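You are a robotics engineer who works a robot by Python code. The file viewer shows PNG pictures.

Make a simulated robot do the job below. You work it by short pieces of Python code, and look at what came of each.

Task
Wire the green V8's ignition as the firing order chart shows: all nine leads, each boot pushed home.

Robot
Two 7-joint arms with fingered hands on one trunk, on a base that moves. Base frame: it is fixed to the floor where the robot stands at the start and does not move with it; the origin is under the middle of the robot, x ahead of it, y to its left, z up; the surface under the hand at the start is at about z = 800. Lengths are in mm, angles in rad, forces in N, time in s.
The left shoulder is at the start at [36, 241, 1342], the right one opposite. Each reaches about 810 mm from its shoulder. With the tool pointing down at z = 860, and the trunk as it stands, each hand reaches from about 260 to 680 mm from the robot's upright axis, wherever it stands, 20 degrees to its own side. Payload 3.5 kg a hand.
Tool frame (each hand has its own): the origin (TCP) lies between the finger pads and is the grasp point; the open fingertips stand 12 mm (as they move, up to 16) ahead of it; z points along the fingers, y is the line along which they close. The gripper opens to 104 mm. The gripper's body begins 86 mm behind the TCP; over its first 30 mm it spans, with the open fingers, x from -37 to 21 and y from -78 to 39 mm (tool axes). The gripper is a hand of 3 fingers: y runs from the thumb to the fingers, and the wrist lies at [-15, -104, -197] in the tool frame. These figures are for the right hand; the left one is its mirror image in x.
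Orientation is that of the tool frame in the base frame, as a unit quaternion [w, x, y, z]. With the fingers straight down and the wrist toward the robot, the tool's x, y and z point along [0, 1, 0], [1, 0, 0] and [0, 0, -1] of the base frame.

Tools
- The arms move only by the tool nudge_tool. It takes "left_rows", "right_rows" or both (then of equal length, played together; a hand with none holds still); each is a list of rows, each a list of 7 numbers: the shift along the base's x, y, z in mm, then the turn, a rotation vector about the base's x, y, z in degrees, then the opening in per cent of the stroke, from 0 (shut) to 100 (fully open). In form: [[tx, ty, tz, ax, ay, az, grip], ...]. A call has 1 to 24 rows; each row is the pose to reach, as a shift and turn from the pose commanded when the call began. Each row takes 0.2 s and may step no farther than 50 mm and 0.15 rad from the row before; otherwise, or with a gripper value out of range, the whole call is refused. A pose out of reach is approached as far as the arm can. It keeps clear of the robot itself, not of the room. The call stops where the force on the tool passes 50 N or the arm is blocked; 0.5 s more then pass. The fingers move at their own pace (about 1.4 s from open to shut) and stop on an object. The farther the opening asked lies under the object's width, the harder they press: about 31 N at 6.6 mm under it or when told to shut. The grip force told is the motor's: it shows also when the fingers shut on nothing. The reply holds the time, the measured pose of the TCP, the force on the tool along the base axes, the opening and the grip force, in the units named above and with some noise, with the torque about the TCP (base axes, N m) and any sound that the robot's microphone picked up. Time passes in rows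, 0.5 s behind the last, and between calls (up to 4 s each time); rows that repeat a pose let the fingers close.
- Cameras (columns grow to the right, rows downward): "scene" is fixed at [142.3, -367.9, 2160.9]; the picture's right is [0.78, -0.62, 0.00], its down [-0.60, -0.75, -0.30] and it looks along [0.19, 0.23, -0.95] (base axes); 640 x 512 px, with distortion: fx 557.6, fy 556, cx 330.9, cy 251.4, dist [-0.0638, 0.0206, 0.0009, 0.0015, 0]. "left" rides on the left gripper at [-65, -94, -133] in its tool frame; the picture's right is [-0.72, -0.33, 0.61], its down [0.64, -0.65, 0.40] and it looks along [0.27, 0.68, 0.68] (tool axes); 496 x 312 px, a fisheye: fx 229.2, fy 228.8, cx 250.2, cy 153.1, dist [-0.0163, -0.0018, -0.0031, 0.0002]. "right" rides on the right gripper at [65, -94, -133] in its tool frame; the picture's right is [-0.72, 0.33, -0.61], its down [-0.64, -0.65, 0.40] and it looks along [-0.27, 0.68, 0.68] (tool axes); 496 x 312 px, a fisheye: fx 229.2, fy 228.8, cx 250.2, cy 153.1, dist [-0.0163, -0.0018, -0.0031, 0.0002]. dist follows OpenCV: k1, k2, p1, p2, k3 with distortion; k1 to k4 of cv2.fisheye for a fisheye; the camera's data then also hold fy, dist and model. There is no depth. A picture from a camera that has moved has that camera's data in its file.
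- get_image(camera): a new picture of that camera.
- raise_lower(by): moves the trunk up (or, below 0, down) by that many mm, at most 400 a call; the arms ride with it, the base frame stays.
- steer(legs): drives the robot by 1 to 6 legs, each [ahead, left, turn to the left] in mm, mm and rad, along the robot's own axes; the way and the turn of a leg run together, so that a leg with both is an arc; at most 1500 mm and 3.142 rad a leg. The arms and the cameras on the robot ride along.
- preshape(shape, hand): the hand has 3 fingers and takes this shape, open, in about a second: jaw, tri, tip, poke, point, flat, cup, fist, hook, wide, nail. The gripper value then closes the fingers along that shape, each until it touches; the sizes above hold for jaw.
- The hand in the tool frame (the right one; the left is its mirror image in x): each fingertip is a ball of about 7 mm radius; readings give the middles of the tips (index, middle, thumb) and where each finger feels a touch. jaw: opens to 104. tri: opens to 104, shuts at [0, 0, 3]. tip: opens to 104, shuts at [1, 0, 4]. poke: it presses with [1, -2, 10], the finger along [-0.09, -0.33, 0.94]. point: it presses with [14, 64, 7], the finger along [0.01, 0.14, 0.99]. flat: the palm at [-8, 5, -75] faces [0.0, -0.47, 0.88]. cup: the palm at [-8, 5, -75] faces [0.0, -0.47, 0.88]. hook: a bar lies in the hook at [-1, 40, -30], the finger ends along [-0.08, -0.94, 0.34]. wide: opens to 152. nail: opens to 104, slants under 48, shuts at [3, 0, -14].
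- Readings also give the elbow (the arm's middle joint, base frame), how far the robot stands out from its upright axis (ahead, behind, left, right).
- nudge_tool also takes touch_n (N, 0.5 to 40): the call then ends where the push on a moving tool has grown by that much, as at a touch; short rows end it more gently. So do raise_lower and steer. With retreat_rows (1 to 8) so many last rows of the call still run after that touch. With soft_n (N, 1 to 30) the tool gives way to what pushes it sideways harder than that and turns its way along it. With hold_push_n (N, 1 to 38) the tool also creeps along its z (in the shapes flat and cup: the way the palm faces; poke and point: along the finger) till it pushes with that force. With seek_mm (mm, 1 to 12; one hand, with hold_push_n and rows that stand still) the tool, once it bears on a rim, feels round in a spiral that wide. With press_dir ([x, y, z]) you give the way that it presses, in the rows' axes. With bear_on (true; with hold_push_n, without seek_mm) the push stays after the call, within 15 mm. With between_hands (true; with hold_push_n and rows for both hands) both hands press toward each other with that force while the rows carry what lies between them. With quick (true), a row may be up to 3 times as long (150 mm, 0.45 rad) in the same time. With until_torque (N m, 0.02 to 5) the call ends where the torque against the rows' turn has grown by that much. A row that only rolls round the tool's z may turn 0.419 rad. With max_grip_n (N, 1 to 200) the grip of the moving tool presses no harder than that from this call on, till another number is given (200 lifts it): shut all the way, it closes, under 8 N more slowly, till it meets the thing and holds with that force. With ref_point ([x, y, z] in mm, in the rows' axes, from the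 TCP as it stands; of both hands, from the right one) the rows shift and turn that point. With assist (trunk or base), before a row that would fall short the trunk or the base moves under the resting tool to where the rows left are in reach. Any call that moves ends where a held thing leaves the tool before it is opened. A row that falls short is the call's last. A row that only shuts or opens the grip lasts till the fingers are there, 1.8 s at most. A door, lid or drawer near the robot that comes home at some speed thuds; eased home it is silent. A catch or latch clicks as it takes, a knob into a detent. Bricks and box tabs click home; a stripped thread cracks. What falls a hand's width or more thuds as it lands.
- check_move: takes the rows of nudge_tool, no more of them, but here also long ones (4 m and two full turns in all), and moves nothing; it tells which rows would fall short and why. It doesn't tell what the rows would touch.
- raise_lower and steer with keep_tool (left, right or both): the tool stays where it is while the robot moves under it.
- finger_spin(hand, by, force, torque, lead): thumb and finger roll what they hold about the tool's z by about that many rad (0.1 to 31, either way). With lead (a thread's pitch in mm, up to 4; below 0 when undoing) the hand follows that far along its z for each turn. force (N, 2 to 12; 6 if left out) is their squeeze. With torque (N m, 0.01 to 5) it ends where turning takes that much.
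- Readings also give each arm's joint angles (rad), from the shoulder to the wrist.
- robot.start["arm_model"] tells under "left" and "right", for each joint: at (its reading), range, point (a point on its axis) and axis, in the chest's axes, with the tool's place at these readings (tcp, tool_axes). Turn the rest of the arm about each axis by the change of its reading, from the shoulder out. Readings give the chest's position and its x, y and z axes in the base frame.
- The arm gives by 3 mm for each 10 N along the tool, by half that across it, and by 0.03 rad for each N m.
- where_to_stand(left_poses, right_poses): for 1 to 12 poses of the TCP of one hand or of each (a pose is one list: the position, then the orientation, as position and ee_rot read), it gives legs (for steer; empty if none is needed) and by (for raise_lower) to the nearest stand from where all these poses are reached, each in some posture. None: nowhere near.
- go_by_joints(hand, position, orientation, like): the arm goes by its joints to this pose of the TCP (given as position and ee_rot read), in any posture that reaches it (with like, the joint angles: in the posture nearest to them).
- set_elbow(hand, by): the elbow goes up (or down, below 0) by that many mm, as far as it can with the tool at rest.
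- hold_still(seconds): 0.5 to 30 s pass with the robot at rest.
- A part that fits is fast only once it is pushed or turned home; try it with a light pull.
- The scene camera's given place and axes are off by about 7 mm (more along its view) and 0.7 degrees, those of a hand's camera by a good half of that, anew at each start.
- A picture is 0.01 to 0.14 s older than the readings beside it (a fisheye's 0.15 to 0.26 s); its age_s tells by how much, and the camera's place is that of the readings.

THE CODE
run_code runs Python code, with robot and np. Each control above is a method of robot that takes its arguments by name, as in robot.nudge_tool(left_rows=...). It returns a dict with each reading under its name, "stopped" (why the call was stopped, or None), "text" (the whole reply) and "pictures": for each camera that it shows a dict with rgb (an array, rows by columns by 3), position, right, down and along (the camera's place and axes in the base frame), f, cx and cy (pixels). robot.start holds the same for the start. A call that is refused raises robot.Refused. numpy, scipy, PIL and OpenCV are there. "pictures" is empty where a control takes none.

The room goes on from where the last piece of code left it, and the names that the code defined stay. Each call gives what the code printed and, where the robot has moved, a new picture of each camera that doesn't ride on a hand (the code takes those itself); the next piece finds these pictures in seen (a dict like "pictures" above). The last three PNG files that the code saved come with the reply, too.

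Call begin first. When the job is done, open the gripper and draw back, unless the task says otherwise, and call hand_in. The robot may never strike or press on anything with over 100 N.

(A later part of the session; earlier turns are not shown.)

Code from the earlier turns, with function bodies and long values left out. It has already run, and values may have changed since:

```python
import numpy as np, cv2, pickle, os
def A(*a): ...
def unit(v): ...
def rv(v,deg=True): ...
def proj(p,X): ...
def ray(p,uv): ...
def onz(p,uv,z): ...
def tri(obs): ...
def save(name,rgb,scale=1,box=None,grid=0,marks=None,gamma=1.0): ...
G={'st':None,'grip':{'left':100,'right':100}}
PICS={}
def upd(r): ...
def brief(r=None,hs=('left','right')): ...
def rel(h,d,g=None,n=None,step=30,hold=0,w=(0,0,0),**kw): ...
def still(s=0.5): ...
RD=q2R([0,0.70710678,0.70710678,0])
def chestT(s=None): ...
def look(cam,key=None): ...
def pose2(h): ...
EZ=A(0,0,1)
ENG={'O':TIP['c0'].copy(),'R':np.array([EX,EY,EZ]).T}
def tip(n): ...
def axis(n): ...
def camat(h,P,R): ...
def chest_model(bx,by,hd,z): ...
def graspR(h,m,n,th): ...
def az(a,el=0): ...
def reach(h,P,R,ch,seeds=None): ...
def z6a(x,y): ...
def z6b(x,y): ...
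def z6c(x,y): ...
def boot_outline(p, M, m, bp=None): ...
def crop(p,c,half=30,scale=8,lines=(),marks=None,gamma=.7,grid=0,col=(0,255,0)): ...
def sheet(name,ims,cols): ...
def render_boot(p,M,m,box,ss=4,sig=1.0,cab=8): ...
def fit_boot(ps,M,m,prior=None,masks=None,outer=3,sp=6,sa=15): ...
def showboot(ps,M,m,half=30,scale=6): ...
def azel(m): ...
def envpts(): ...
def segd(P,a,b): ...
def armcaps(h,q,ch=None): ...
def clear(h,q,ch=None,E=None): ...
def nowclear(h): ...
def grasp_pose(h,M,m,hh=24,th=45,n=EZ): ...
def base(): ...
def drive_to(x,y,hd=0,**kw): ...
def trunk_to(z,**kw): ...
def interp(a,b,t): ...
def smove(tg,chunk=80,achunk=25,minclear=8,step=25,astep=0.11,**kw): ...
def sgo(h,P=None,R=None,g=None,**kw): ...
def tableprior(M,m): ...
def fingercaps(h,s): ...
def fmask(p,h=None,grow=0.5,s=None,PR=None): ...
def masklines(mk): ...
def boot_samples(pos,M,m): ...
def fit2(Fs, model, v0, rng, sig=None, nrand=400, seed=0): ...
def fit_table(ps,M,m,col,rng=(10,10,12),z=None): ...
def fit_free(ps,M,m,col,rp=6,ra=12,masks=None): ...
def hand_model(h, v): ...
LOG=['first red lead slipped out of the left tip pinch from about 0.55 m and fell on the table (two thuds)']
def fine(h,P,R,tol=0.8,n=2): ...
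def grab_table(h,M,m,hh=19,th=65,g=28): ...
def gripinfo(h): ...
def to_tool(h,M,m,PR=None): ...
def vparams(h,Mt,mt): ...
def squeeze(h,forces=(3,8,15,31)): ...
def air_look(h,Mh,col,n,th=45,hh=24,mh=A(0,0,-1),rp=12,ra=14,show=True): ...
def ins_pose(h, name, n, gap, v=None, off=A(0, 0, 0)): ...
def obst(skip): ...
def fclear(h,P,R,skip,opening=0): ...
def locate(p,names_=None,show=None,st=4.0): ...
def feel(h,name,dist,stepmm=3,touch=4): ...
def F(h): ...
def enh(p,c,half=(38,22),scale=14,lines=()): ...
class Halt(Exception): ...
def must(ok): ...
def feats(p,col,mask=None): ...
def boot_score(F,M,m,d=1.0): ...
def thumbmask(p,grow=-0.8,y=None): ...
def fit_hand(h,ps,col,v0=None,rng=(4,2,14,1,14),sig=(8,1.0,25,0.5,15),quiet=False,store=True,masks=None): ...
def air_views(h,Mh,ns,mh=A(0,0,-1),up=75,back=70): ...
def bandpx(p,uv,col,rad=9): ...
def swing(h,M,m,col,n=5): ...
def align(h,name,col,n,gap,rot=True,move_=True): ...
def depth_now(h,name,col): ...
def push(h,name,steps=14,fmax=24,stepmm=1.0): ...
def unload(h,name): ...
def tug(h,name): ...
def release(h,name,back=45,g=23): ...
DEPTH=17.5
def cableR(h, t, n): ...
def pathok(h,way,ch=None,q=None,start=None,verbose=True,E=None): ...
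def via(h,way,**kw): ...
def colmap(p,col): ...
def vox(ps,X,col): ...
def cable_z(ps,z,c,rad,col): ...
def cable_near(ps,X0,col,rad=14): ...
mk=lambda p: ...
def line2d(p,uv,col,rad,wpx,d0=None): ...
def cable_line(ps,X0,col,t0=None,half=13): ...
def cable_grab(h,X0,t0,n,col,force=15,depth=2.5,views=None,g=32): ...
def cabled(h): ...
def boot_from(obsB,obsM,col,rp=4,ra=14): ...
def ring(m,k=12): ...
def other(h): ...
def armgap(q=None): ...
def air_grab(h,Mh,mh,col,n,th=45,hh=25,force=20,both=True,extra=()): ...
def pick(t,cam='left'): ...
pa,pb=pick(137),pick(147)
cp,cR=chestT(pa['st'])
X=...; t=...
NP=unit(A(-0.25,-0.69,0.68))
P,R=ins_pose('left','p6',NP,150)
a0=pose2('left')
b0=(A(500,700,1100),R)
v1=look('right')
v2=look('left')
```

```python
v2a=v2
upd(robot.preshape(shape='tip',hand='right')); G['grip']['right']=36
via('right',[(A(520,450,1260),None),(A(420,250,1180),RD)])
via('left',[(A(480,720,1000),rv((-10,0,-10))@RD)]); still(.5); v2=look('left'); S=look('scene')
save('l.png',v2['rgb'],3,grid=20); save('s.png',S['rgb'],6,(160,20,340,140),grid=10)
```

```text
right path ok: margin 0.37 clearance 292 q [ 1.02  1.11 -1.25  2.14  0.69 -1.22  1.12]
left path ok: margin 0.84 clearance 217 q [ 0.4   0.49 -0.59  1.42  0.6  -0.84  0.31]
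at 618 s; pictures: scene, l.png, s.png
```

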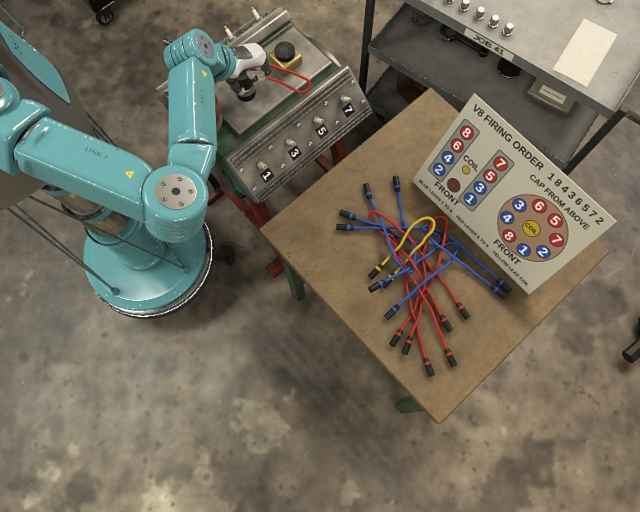

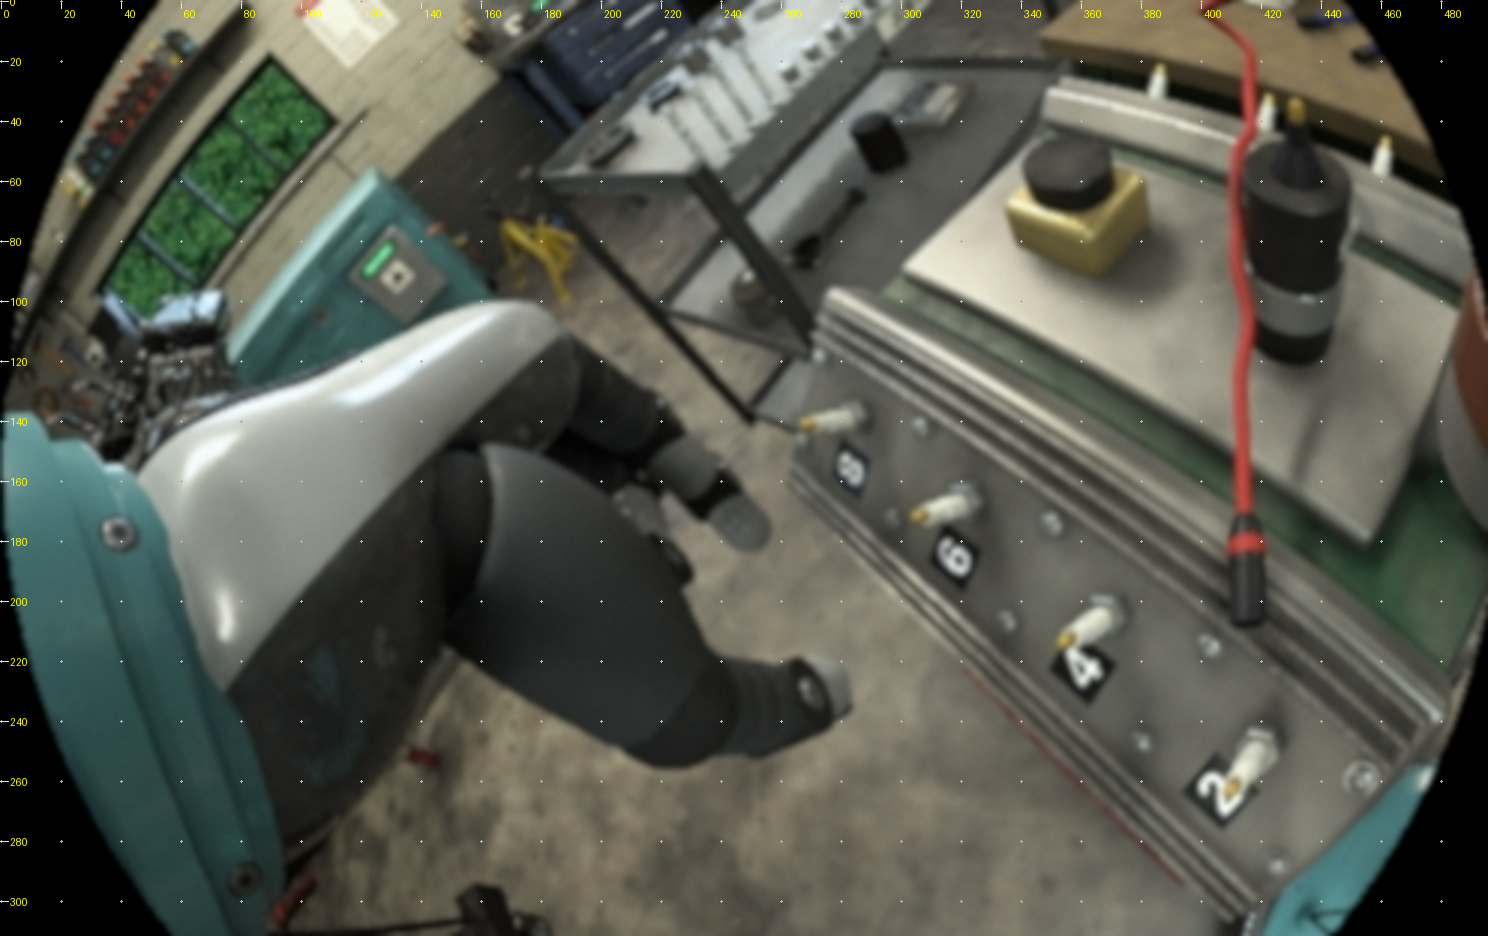

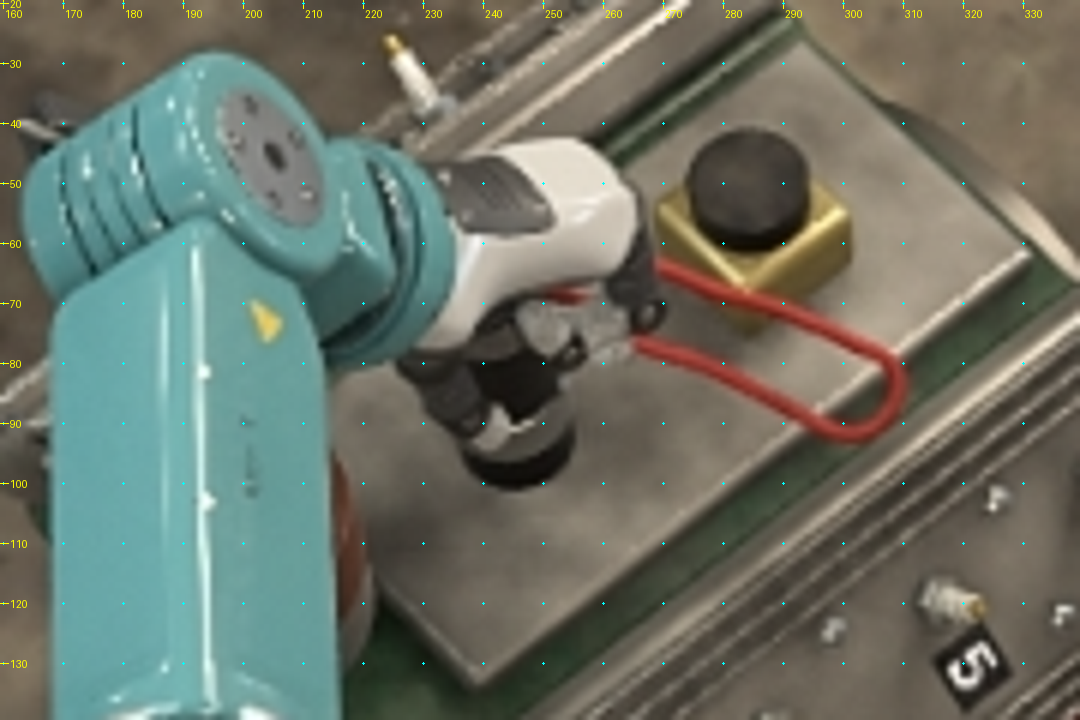

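```python
via('left',[(A(420,640,1000),rv((-10,-10,10))@RD)]); still(.5); v3=look('left')
Mh,mh=boot_from([(v2,(414.8,180.3)),(v2a,(442.5,172.5))],[(v2,(415.5,204)),(v2a,(449,192))],'r')
Mh,mh,s=fit_free([v2,v2a,v3],Mh,mh,'r',rp=6,ra=12); print(Mh,azel(mh),s,(Mh-ENG['O'])@ENG['R'])
sheet('a.png',showboot([v2,v2a,v3],Mh,mh,30,6),3)
for h in ('left','right'):
  for d,n in ring(mh):
    P,R=grasp_pose(h,Mh,mh,25,45,n); ch=chest_model(-26,600,0,1400); r=reach(h,P,R,ch)
    if r: print(h,d,n,r[0],round(r[1],2),clear(h,r[0],ch))
```

```text
left path ok: margin 0.63 clearance 163 q [ 0.06  0.22 -0.54  1.73 -0.25 -0.96  0.92]
boot [409.19 600.29 866.65] (133.0, -5.2) score 32.2 0.4
[409.27 601.42 869.68] (132.2, -5.0) 32.76271269828158 [  82.7   159.77 -107.32]
at 621 s; pictures: scene, a.png
```

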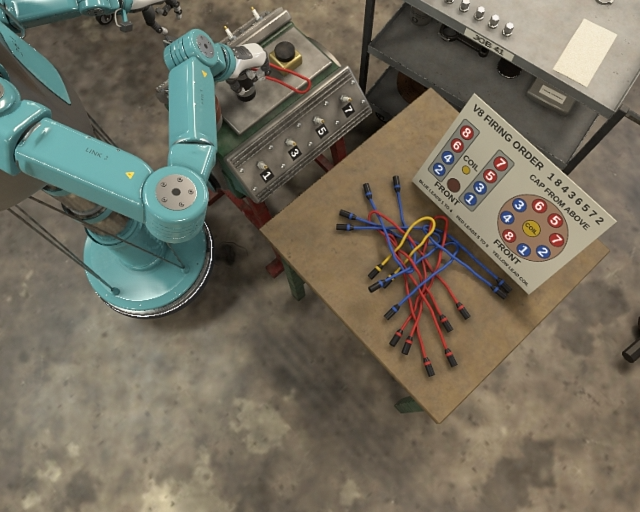

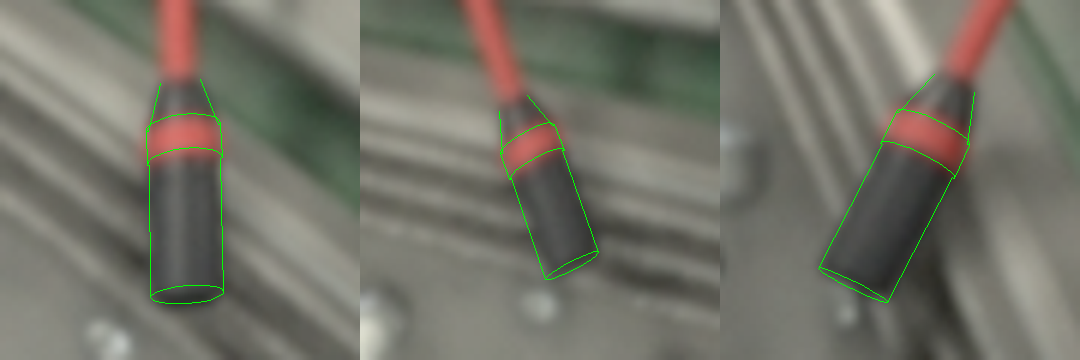

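```python
def trace(ps,X,t,col,n=12,ds=25,verbose=True):
    out=[]
    for i in range(n):
        X,t,inf=cable_line(ps,X,col,t); out.append((X,t))
        if verbose: print(i,X,t,inf)
        X=X+t*ds
    return out
T=trace([v2,v2a,v3],Mh-mh*65,-mh,'r',n=10)
sheet('a.png',[np.array(save(None,p['rgb'],2.5,(280,0,496,260),marks=proj(p,[x for x,t in T]))) for p in (v2,v2a,v3)],3)
```

```text
0 [452.06 552.87 875.46] [ 0.65 -0.76 -0.03] {'sc': [0.94, 0.98, 0.97], 'cond': 0.21, 'res': array([ 0.5, -0.7,  0.2])}
1 [464.86 536.37 882.05] [ 0.54 -0.68  0.49] {'sc': [0.83, 0.84, 0.83], 'cond': 0.18, 'res': array([ 0.3, -0.4,  0.1])}
2 [477.28 517.12 887.72] [ 0.43 -0.88  0.21] {'sc': [0.88, 0.69, 0.55], 'cond': 0.18, 'res': array([ 0.3, -0.4,  0.1])}
3 [487.64 495.41 895.64] [ 0.62 -0.77  0.14] {'sc': [0.96, 0.83, 0.5], 'cond': 0.2, 'res': array([ 0.3, -0.4,  0.2])}
4 [501.8  480.38 907.2 ] [ 0.53 -0.71  0.47] {'sc': [0.9, 0.74, 0.64], 'cond': 0.17, 'res': array([ 0.4, -0.4,  0.1])}
numpy/lib/_polynomial_impl.py:674: RuntimeWarning: invalid value encountered in divide
  lhs /= scale
Traceback (most recent call last):
  File "code91", line 9, in <module>
    T=trace([v2,v2a,v3],Mh-mh*65,-mh,'r',n=10)
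  File "code91", line 5, in trace
    X,t,inf=cable_line(ps,X,col,t); out.append((X,t))
            ~~~~~~~~~~^^^^^^^^^^^^
numpy.linalg.LinAlgError: SVD did not converge in Linear Least Squares
at 621 s; pictures: none, as the robot has not moved
```

```python
pv=pick(402,'right')
print([onz(pv,u,40).round() for u in [(166,32),(182,84),(196,92),(206,128),(188,182),(208,197)]],onz(S,(103,17),40))
for st in [(20,700,0,1300),(20,750,0,1300),(20,750,0,1400),(20,750,-.3,1300)]:
  for d,n in ring(-axis('p6')):
    P,R=ins_pose('right','p6',n,-DEPTH,v=(25,0,45,0,0)); ch=chest_model(*st); r=reach('right',P,R,ch)
    if r: print(st,d,n,r[0],round(r[1],2),clear('right',r[0],ch),fclear('right',P,R,'p6',4))
X=A(470,529,885); t=unit([.5,-.8,.3]); R=cableR('left',t,EZ+A(0,.25,0)); r=reach('left',X,R,chestT()); print(r,r and clear('left',r[0]),X+R@A(15,-104,-197))
```

```text
Traceback (most recent call last):
  File "code92", line 2, in <module>
    pv=pick(402,'right')
  File "code86", line 3, in pick
    def pick(t,cam='left'): return [PICS[k] for k in PICS if k[0]=='p' and PICS[k]['cam']==cam and abs(PICS[k]['st']['time_s']-t)<0.7][0]
                                   ~~~~~~~~~~~~~~~~~~~~~~~~~~~~~~~~~~~~~~~~~~~~~~~~~~~~~~~~~~~~~~~~~~~~~~~~~~~~~~~~~~~~~~~~~~~~~~~~~~~^^^
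IndexError: list index out of range
at 621 s; pictures: none, as the robot has not moved
```

```python
def pick(t,cam='left'): return min([PICS[k] for k in PICS if k[0]=='p' and PICS[k]['cam']==cam],key=lambda p:abs(p['st']['time_s']-t))
pv=pick(400,'right'); print(pv['st']['time_s'])
print([onz(pv,u,40).round() for u in [(166,32),(182,84),(196,92),(206,128),(188,182),(208,197)]],onz(S,(103,17),40))
for st in [(20,700,0,1300),(20,750,0,1300),(20,750,0,1400),(20,750,-.3,1300)]:
  for d,n in ring(-axis('p6')):
    P,R=ins_pose('right','p6',n,-DEPTH,v=(25,0,45,0,0)); ch=chest_model(*st); r=reach('right',P,R,ch)
    if r: print(st,d,n,r[0],round(r[1],2),clear('right',r[0],ch),fclear('right',P,R,'p6',4))
X=A(470,529,885); t=unit([.5,-.8,.3]); R=cableR('left',t,EZ+A(0,.25,0)); r=reach('left',X,R,chestT()); print(r,r and clear('left',r[0]),X+R@A(15,-104,-197))
```

```text
400.8
[array([ 426., 1696.,   40.]), array([ 881., 1747.,   40.]), array([1042., 1911.,   40.]), array([1461., 1941.,   40.]), array([1727., 1446.,   40.]), array([2215., 1648.,   40.])] [ 416.98 1696.22   40.  ]
(20, 700, 0, 1300) -30 [-0.86 -0.38  0.32] [ 1.18  0.11 -1.62  1.06  1.1  -1.   -1.43] 0.52 {'upper': 129, 'fore': 120, 'wrist': 106, 'cam': 108, 'palm': 51} (54.5, 'p4')
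(20, 700, 0, 1300) 0 [-1.   -0.03 -0.03] [ 1.04  0.1  -1.64  1.21  0.38 -1.07 -0.65] 0.5 {'upper': 96, 'fore': 86, 'wrist': 77, 'cam': 83, 'palm': 57} (57.8, 'p4')
(20, 700, 0, 1300) 30 [-0.86  0.32 -0.38] [ 0.83 -0.13 -1.52  0.9  -0.25 -1.24 -0.2 ] 0.27 {'upper': 81, 'fore': 82, 'wrist': 65, 'cam': 36, 'palm': 61} (44.7, 'p4')
(20, 750, 0, 1300) -60 [-0.5  -0.63  0.59] [ 1.23 -0.13 -1.51  0.27 -1.56  1.35  0.68] 0.24 {'upper': 179, 'fore': 174, 'wrist': 110, 'cam': 118, 'palm': 61} (51.9, 'p4')
(20, 750, 0, 1300) -30 [-0.86 -0.38  0.32] [ 1.18  0.27 -1.63  1.19  1.11 -0.98 -1.45] 0.67 {'upper': 132, 'fore': 122, 'wrist': 106, 'cam': 108, 'palm': 51} (54.5, 'p4')
(20, 750, 0, 1300) 0 [-1.   -0.03 -0.03] [ 1.04  0.25 -1.64  1.35  0.37 -1.06 -0.65] 0.66 {'upper': 100, 'fore': 89, 'wrist': 77, 'cam': 83, 'palm': 57} (57.8, 'p4')
(20, 750, 0, 1300) 30 [-0.86  0.32 -0.38] [ 0.89  0.05 -1.64  1.12 -0.15 -1.28 -0.14] 0.46 {'upper': 79, 'fore': 81, 'wrist': 65, 'cam': 36, 'palm': 61} (44.7, 'p4')
(20, 750, 0, 1400) -30 [-0.86 -0.38  0.32] [ 0.97 -0.03 -1.61  0.48  1.28 -0.73 -1.89] 0.37 {'upper': 208, 'fore': 170, 'wrist': 106, 'cam': 108, 'palm': 51} (54.5, 'p4')
(20, 750, 0, 1400) 0 [-1.   -0.03 -0.03] [ 0.84  0.02 -1.62  0.75  0.28 -0.69 -0.71] 0.42 {'upper': 178, 'fore': 139, 'wrist': 77, 'cam': 83, 'palm': 57} (57.8, 'p4')
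(20, 750, -0.3, 1300) -30 [-0.86 -0.38  0.32] [ 1.17 -0.31 -1.63  0.49 -1.83  0.94  1.19] 0.1 {'upper': 165, 'fore': 146, 'wrist': 106, 'cam': 108, 'palm': 51} (54.5, 'p4')
(20, 750, -0.3, 1300) 0 [-1.   -0.03 -0.03] [ 1.01 -0.16 -1.6   0.91  0.43 -0.88 -0.98] 0.24 {'upper': 121, 'fore': 107, 'wrist': 77, 'cam': 83, 'palm': 57} (57.8, 'p4')
(20, 750, -0.3, 1300) 30 [-0.86  0.32 -0.38] [ 0.83 -0.37 -1.57  0.6  -0.3  -0.94 -0.28] 0.03 {'upper': 148, 'fore': 110, 'wrist': 65, 'cam': 35, 'palm': 61} (44.7, 'p4')
(array([ 0.62, -0.09, -1.11,  0.63, -0.06, -0.75,  1.79]), np.float64(0.3092429114700008)) {'upper': 318, 'fore': 83, 'wrist': 57, 'cam': 58, 'palm': 63} [ 363.02  553.6  1079.42]
at 621 s; pictures: none, as the robot has not moved
```

```python
print(tri([(S,(308.5,84)),(v2a,(376,16))]))
must(sgo('left',A(380,740,1080),RD))
drive_to(20,513)
via('right',[(A(520,230,1100),rv((0,-10,0))@RD)]); still(.5); w1=look('right')
via('right',[(A(560,300,1100),rv((0,-15,35))@RD)]); still(.5); w2=look('right')
sheet('r.png',[np.array(save(None,v['rgb'],3,(20,20,300,300),grid=20)) for v in (w1,w2)],2)
```

```text
(array([602.31, 306.76, 941.18]), array([[ 0.52, -0.78],
       [ 0.82, -0.06]]))
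  off left 4.3 mm 0.0 deg
right path ok: margin 0.49 clearance 244 q [ 0.85  1.02 -1.31  1.87  0.31 -0.89  1.23]
right path ok: margin 0.71 clearance 233 q [ 1.07  0.9  -1.53  1.61  0.75 -0.39  0.49]
at 631 s; pictures: scene, r.png
```

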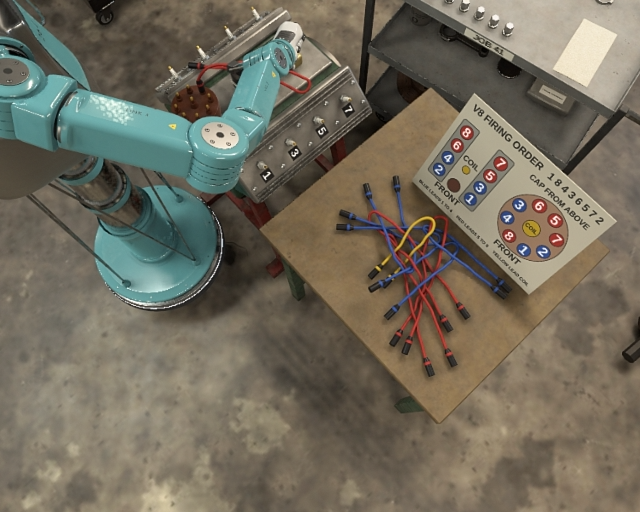

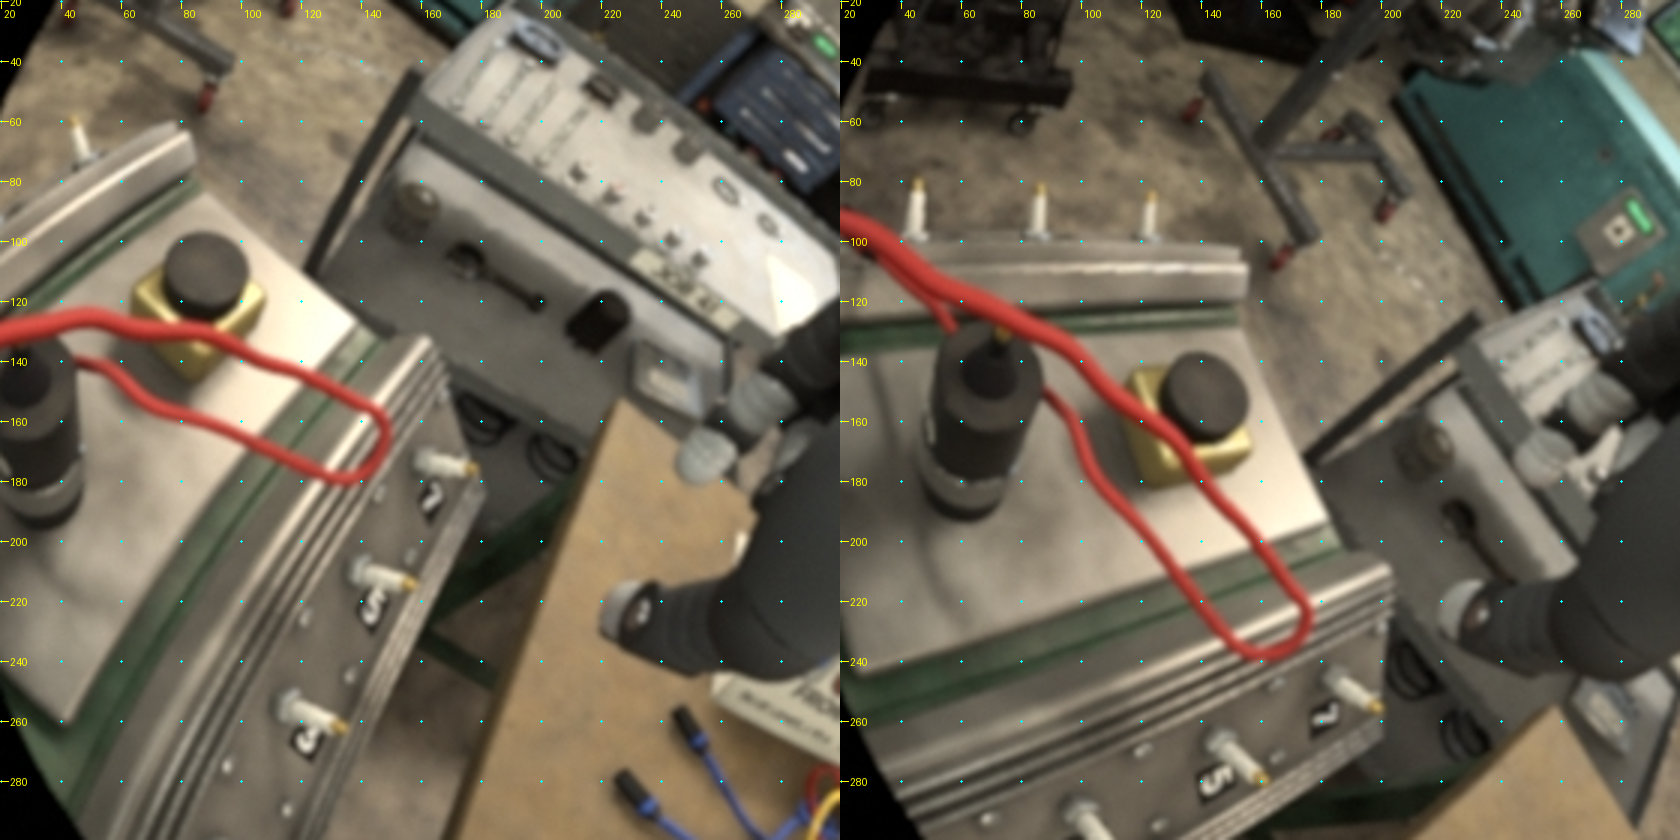

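```python
X0,e=tri([(w1,(103,166.5)),(w2,(131,213))]); X,t,inf=cable_line([w1,w2],X0,'r',unit([-.6,.8,0])); print(X0,e,X,t,inf)
X2,t2,inf=cable_line([w1,w2],tri([(w1,(118,144)),(w2,(150,192))])[0],'r',unit([-.6,.8,0])); print(X2,t2)
upd(robot.preshape(shape='jaw',hand='right')); G['grip']['right']=24
R=cableR('right',t,EZ+A(-.2,-.15,0)); print(reach('right',X,R,chestT()))
via('right',[(X+A(-10,-35,110),R)]); still(.5); w3=look('right')
via('right',[(X-R[:,2]*60+R[:,1]*55-t*20,R)]); still(.5); w4=look('right')
X,t,inf=cable_line([w1,w2,w3,w4],X,'r',t); print(X,t,inf)
sheet('a.png',[crop(p,proj(p,X)[0],40,5,[proj(p,[X-t*15,X+t*15])]) for p in (w1,w2,w3,w4)],4)
```

```text
[732.72 423.31 592.35] [[-0.45  1.3 ]
 [ 1.04 -0.97]] [709.46 481.1  603.41] [-0.4  -0.33  0.85] {'sc': [0.98, 0.97], 'cond': 0.02, 'res': array([0., 0.])}
[ 527.54  355.54 1025.2 ] [-0.54 -0.24  0.81]
None
right path fails in leg 0 at [ 596.44  335.82 1004.26] q [ 1.14  0.16 -2.16  0.19 -0.16  0.91  1.71] 10.8 0.01
Traceback (most recent call last):
  File "code95", line 6, in <module>
    via('right',[(X+A(-10,-35,110),R)]); still(.5); w3=look('right')
    ~~~^^^^^^^^^^^^^^^^^^^^^^^^^^^^^^^^
  File "code76", line 18, in via
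    if r is None or r[2]<8: raise Halt('no path')
                            ^^^^^^^^^^^^^^^^^^^^^
Halt: no path
at 632 s; pictures: scene
```

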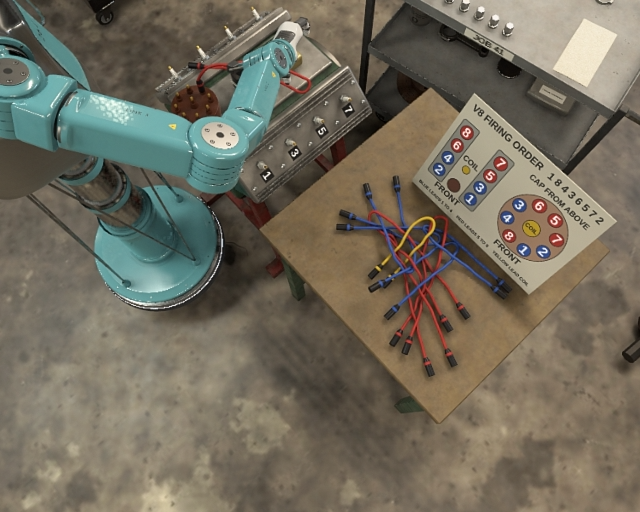

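```python
X0=onz(w1,(103,166.5),935); print(X0,proj(S,X0),proj(v2a,X0))
X,t,inf=cable_line([w1,S,v2a],X0,'r',unit([-.6,.8,0])); print(X,t,inf)
assert 900<X[2]<970
R=cableR('right',t,EZ+A(-.2,-.15,0)); print(reach('right',X,R,chestT()))
trunk_to(1400,keep_tool='both')
via('right',[(X+A(-10,-35,110),R)]); still(.5); w3=look('right')
via('right',[(X-R[:,2]*60+R[:,1]*55-t*20,R)]); still(.5); w4=look('right')
X,t,inf=cable_line([w1,w3,w4],X,'r',t); print(X,t,inf)
sheet('a.png',[crop(p,proj(p,X)[0],40,5,[proj(p,[X-t*15,X+t*15])]) for p in (w1,v2a,w3,w4)],4)
```

```text
[552.8  353.94 935.  ] [[282.48  82.6 ]] [[395.37  31.32]]
[556.05 355.97 927.05] [-0.38  0.92  0.08] {'sc': [0.85, 0.92, 0.97], 'cond': 0.13, 'res': array([-0.5,  0.5, -0.1])}
(array([ 0.66,  0.45, -1.26,  0.99,  0.27, -0.18,  0.83]), np.float64(0.8562615839188663))
right path ok: margin 0.76 clearance 175 q [ 1.04  0.92 -1.48  1.75  0.5  -0.55  0.97]
right path ok: margin 0.93 clearance 137 q [ 1.03  0.68 -1.47  1.39  0.6  -0.44  0.83]
  off right 6.1 mm 0.5 deg
[555.55 355.99 928.75] [-0.3   0.95 -0.1 ] {'sc': [0.84, 0.89, 0.99], 'cond': 0.05, 'res': array([ 0.1, -0. , -0.1])}
at 639 s; pictures: scene, a.png
```

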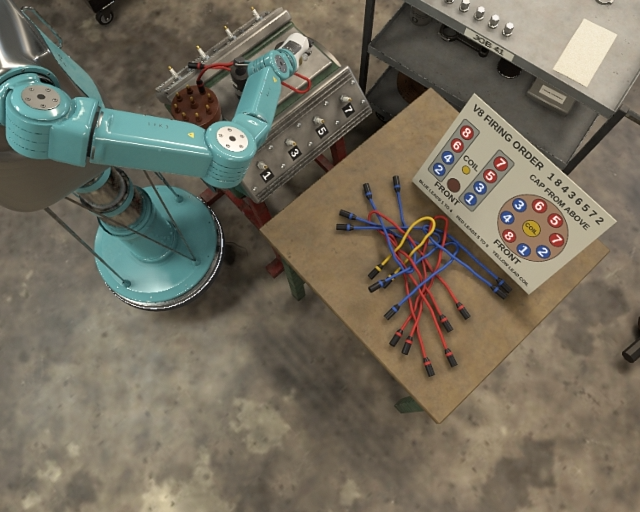

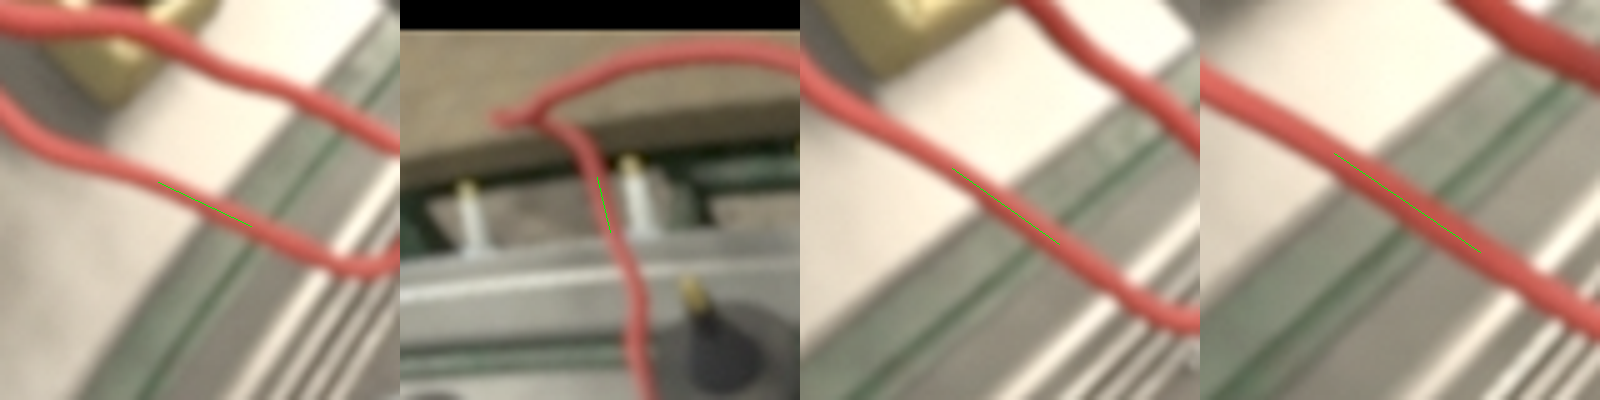

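```python
via('right',[(X-R[:,2]*30-R[:,1]*65-t*20,R)]); still(.5); w5=look('right')
X,t,inf=cable_line([w3,w4,w5,v2a],X,'r',t); print(X,t,inf)
Xo,to,inf=cable_line([w1,w5,S],onz(w1,(108,141),965),'r',unit([-.5,.8,.3])); print(Xo,to,inf,'other strand in tool',(Xo-X)@R)
sheet('a.png',[crop(p,proj(p,X)[0],50,4,[proj(p,[X-t*15,X+t*15]),proj(p,[Xo-to*15,Xo+to*15])]) for p in (w1,w4,w5)],3)
```

```text
right path ok: margin 0.83 clearance 95 q [ 0.65  0.89 -1.28  1.68  0.18 -0.44  1.05]
[551.32 353.18 941.16] [-0.39  0.92  0.08] {'sc': [0.88, 0.99, 0.75, 0.91], 'cond': 0.32, 'res': array([ 2.8,  1.2, -1.9, -2.5])}
Traceback (most recent call last):
  File "code97", line 4, in <module>
    Xo,to,inf=cable_line([w1,w5,S],onz(w1,(108,141),965),'r',unit([-.5,.8,.3])); print(Xo,to,inf,'other strand in tool',(Xo-X)@R)
              ~~~~~~~~~~^^^^^^^^^^^^^^^^^^^^^^^^^^^^^^^^^^^^^^^^^^^^^^^^^^^^^^^
TypeError: expected non-empty vector for x
at 643 s; pictures: scene
```

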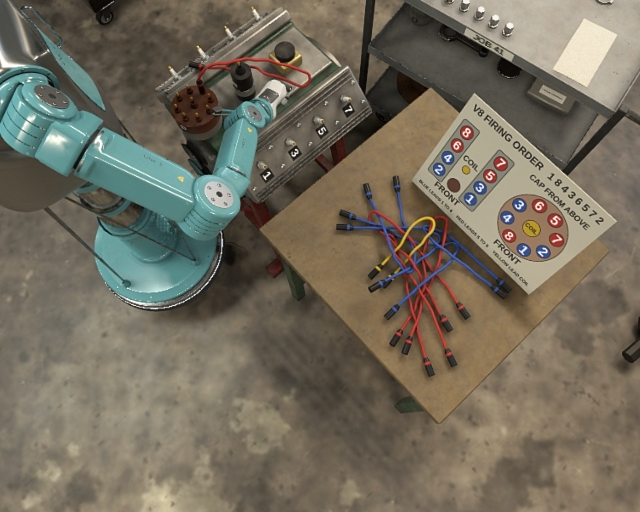

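```python
import time
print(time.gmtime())
still(.5)
pr=look('right'); pl=look('left'); ps_=look('scene')
print(pose2('right')); print(pose2('left'))
save('a_r',pr['rgb'],2); save('a_l',pl['rgb'],2); save('a_s',ps_['rgb'],2)
import inspect
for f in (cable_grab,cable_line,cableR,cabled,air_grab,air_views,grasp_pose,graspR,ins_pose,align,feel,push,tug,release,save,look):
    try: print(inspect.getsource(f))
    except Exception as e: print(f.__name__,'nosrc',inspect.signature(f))
```

```text
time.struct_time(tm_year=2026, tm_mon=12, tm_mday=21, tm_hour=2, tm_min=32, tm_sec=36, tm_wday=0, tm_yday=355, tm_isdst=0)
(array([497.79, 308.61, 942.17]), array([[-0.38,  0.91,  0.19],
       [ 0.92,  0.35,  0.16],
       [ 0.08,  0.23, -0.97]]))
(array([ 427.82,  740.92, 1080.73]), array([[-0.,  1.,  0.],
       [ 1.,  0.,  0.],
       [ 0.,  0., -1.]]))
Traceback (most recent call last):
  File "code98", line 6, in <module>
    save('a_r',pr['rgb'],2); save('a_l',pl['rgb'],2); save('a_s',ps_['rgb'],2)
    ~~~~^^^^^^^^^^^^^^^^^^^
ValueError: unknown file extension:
at 643 s; pictures: scene
```

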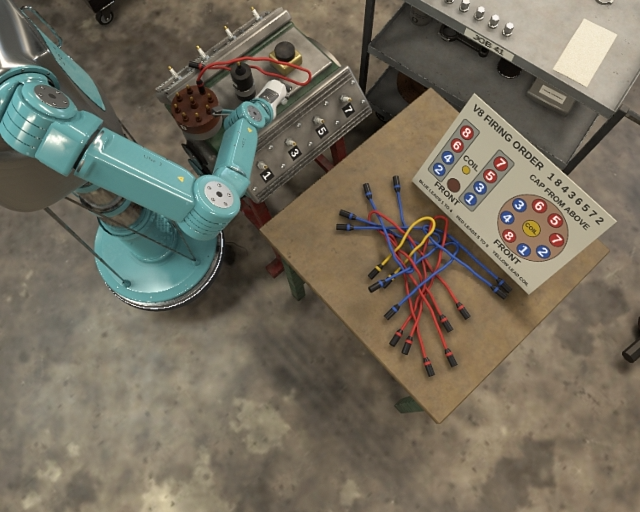

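```python
save('a_r.png',pr['rgb'],2); save('a_l.png',pl['rgb'],2); save('a_s.png',ps_['rgb'],4,(130,0,400,220))
import glob,os
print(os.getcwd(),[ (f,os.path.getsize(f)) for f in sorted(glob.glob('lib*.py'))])
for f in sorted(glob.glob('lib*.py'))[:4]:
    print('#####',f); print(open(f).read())
```

```text
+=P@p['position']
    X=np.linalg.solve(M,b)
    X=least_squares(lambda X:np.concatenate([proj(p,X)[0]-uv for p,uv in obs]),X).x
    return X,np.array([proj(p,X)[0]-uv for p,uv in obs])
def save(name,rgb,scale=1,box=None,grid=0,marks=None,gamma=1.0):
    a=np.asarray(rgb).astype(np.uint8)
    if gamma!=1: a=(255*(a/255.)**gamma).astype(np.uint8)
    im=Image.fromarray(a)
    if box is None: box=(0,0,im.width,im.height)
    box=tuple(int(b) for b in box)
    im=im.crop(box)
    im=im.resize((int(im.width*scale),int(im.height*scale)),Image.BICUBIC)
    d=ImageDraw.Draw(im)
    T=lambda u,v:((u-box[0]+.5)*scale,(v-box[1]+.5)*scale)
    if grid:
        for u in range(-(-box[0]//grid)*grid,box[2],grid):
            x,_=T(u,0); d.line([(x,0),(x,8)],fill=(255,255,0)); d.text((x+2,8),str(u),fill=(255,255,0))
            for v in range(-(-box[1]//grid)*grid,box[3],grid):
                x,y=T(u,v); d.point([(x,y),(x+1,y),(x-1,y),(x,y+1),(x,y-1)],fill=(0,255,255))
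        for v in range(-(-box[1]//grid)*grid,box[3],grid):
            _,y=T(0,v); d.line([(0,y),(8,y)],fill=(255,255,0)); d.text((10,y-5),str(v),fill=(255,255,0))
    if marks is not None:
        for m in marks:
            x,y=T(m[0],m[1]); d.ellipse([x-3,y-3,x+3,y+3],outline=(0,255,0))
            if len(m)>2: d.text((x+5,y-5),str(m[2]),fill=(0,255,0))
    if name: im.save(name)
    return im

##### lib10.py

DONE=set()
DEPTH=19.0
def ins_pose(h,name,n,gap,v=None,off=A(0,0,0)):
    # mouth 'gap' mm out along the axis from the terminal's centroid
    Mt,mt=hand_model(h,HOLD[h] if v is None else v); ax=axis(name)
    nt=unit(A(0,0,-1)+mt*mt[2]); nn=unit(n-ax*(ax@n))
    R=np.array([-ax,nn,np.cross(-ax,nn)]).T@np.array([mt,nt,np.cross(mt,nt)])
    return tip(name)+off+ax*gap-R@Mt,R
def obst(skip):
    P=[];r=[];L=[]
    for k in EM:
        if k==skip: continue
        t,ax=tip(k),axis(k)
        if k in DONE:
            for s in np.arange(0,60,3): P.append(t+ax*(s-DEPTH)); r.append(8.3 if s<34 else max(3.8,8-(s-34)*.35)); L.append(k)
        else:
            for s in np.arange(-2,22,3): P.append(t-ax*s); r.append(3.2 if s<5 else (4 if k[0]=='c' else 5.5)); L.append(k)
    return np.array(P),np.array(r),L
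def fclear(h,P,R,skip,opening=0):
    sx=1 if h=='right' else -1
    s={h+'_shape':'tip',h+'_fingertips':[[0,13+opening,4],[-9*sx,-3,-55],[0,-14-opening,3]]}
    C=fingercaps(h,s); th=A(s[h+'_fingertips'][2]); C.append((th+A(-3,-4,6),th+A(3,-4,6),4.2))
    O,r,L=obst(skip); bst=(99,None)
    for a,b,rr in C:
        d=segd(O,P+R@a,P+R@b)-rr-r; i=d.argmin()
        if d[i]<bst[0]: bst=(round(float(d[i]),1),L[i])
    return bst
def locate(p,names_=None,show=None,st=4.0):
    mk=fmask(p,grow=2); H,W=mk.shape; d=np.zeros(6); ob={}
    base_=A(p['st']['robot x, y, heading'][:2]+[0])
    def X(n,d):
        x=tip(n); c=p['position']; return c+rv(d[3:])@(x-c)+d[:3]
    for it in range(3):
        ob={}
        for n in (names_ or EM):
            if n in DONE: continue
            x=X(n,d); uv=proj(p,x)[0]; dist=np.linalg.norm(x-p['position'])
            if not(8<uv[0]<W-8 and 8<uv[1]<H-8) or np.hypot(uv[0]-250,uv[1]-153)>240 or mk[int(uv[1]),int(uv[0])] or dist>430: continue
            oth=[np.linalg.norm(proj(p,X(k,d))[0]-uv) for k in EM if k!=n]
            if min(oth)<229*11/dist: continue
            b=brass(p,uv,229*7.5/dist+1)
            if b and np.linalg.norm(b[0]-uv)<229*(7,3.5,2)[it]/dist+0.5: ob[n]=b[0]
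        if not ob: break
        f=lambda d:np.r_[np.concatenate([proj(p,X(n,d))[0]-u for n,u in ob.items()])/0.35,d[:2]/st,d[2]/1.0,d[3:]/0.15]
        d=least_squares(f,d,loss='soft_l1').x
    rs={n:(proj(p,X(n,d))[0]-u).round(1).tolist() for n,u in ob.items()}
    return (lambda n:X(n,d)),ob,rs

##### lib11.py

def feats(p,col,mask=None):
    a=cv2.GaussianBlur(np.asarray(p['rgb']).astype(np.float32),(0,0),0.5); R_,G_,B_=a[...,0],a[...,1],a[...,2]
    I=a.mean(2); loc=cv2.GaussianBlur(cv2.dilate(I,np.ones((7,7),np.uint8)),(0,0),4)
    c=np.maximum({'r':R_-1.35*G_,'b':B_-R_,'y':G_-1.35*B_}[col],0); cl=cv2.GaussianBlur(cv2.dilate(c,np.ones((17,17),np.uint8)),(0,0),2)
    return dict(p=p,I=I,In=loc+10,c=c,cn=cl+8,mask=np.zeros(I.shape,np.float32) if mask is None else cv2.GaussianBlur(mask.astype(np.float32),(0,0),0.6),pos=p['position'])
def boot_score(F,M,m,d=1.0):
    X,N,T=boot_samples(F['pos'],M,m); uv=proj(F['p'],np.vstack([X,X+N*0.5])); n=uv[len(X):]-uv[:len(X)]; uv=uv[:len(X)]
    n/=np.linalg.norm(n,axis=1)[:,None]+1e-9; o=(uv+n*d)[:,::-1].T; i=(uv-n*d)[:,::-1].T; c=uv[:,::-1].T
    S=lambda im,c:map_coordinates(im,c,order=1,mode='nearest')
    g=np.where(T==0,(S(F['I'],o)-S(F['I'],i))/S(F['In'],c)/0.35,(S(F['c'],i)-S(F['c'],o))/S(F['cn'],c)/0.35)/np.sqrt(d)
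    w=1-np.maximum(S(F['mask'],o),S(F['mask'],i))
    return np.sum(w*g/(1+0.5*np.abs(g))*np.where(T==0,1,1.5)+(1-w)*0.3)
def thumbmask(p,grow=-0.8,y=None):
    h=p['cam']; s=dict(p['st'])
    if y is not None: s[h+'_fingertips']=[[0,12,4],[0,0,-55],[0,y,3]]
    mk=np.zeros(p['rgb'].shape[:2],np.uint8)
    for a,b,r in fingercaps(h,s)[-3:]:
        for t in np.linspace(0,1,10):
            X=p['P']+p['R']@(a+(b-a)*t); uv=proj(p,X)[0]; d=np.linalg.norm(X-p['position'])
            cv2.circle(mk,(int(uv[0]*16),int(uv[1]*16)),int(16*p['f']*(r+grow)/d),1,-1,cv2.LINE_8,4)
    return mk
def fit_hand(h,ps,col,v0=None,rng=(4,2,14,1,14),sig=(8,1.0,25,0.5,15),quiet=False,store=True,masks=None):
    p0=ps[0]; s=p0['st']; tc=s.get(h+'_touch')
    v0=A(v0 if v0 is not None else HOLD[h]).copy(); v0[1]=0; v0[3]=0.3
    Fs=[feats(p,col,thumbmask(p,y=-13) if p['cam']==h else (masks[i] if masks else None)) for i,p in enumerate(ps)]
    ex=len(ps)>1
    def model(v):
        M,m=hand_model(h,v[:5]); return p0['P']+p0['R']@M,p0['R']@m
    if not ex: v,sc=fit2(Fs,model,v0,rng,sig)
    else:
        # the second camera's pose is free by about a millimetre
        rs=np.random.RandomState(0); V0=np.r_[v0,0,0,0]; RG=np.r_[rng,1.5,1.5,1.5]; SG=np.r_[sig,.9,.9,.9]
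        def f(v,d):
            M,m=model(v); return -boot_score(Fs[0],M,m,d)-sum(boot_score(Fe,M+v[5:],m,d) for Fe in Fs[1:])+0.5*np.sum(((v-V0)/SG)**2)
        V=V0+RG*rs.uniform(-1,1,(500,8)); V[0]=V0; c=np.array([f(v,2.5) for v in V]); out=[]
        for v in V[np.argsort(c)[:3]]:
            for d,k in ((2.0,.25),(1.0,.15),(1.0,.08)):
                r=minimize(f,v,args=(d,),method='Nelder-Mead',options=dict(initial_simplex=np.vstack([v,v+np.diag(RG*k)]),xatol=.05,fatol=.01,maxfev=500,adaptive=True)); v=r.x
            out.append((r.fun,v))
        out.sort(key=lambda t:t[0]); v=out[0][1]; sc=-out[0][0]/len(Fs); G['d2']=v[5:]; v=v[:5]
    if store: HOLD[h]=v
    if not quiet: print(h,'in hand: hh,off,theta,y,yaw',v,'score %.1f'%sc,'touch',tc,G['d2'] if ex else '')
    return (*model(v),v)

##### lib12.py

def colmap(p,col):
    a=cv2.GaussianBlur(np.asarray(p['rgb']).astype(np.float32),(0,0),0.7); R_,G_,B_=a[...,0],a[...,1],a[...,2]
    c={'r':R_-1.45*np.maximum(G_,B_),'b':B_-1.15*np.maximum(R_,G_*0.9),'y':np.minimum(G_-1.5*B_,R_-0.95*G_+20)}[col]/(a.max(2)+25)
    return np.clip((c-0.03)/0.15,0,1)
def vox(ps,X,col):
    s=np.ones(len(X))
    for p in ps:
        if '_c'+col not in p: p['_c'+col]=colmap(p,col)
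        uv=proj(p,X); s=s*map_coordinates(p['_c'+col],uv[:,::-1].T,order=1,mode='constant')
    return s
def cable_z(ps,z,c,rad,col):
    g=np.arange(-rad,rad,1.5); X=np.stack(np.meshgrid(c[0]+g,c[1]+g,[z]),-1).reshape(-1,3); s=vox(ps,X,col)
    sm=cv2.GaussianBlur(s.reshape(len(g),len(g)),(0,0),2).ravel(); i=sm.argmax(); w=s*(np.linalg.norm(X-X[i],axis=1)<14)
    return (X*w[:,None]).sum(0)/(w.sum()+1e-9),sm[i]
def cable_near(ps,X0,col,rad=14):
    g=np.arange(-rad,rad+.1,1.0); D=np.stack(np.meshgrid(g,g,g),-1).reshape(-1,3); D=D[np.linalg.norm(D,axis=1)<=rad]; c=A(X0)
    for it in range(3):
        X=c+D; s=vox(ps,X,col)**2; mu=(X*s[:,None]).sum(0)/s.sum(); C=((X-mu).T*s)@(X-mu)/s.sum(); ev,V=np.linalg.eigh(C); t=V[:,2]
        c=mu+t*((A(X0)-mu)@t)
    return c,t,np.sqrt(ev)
at 643 s; pictures: a_r.png, a_l.png, a_s.png
```

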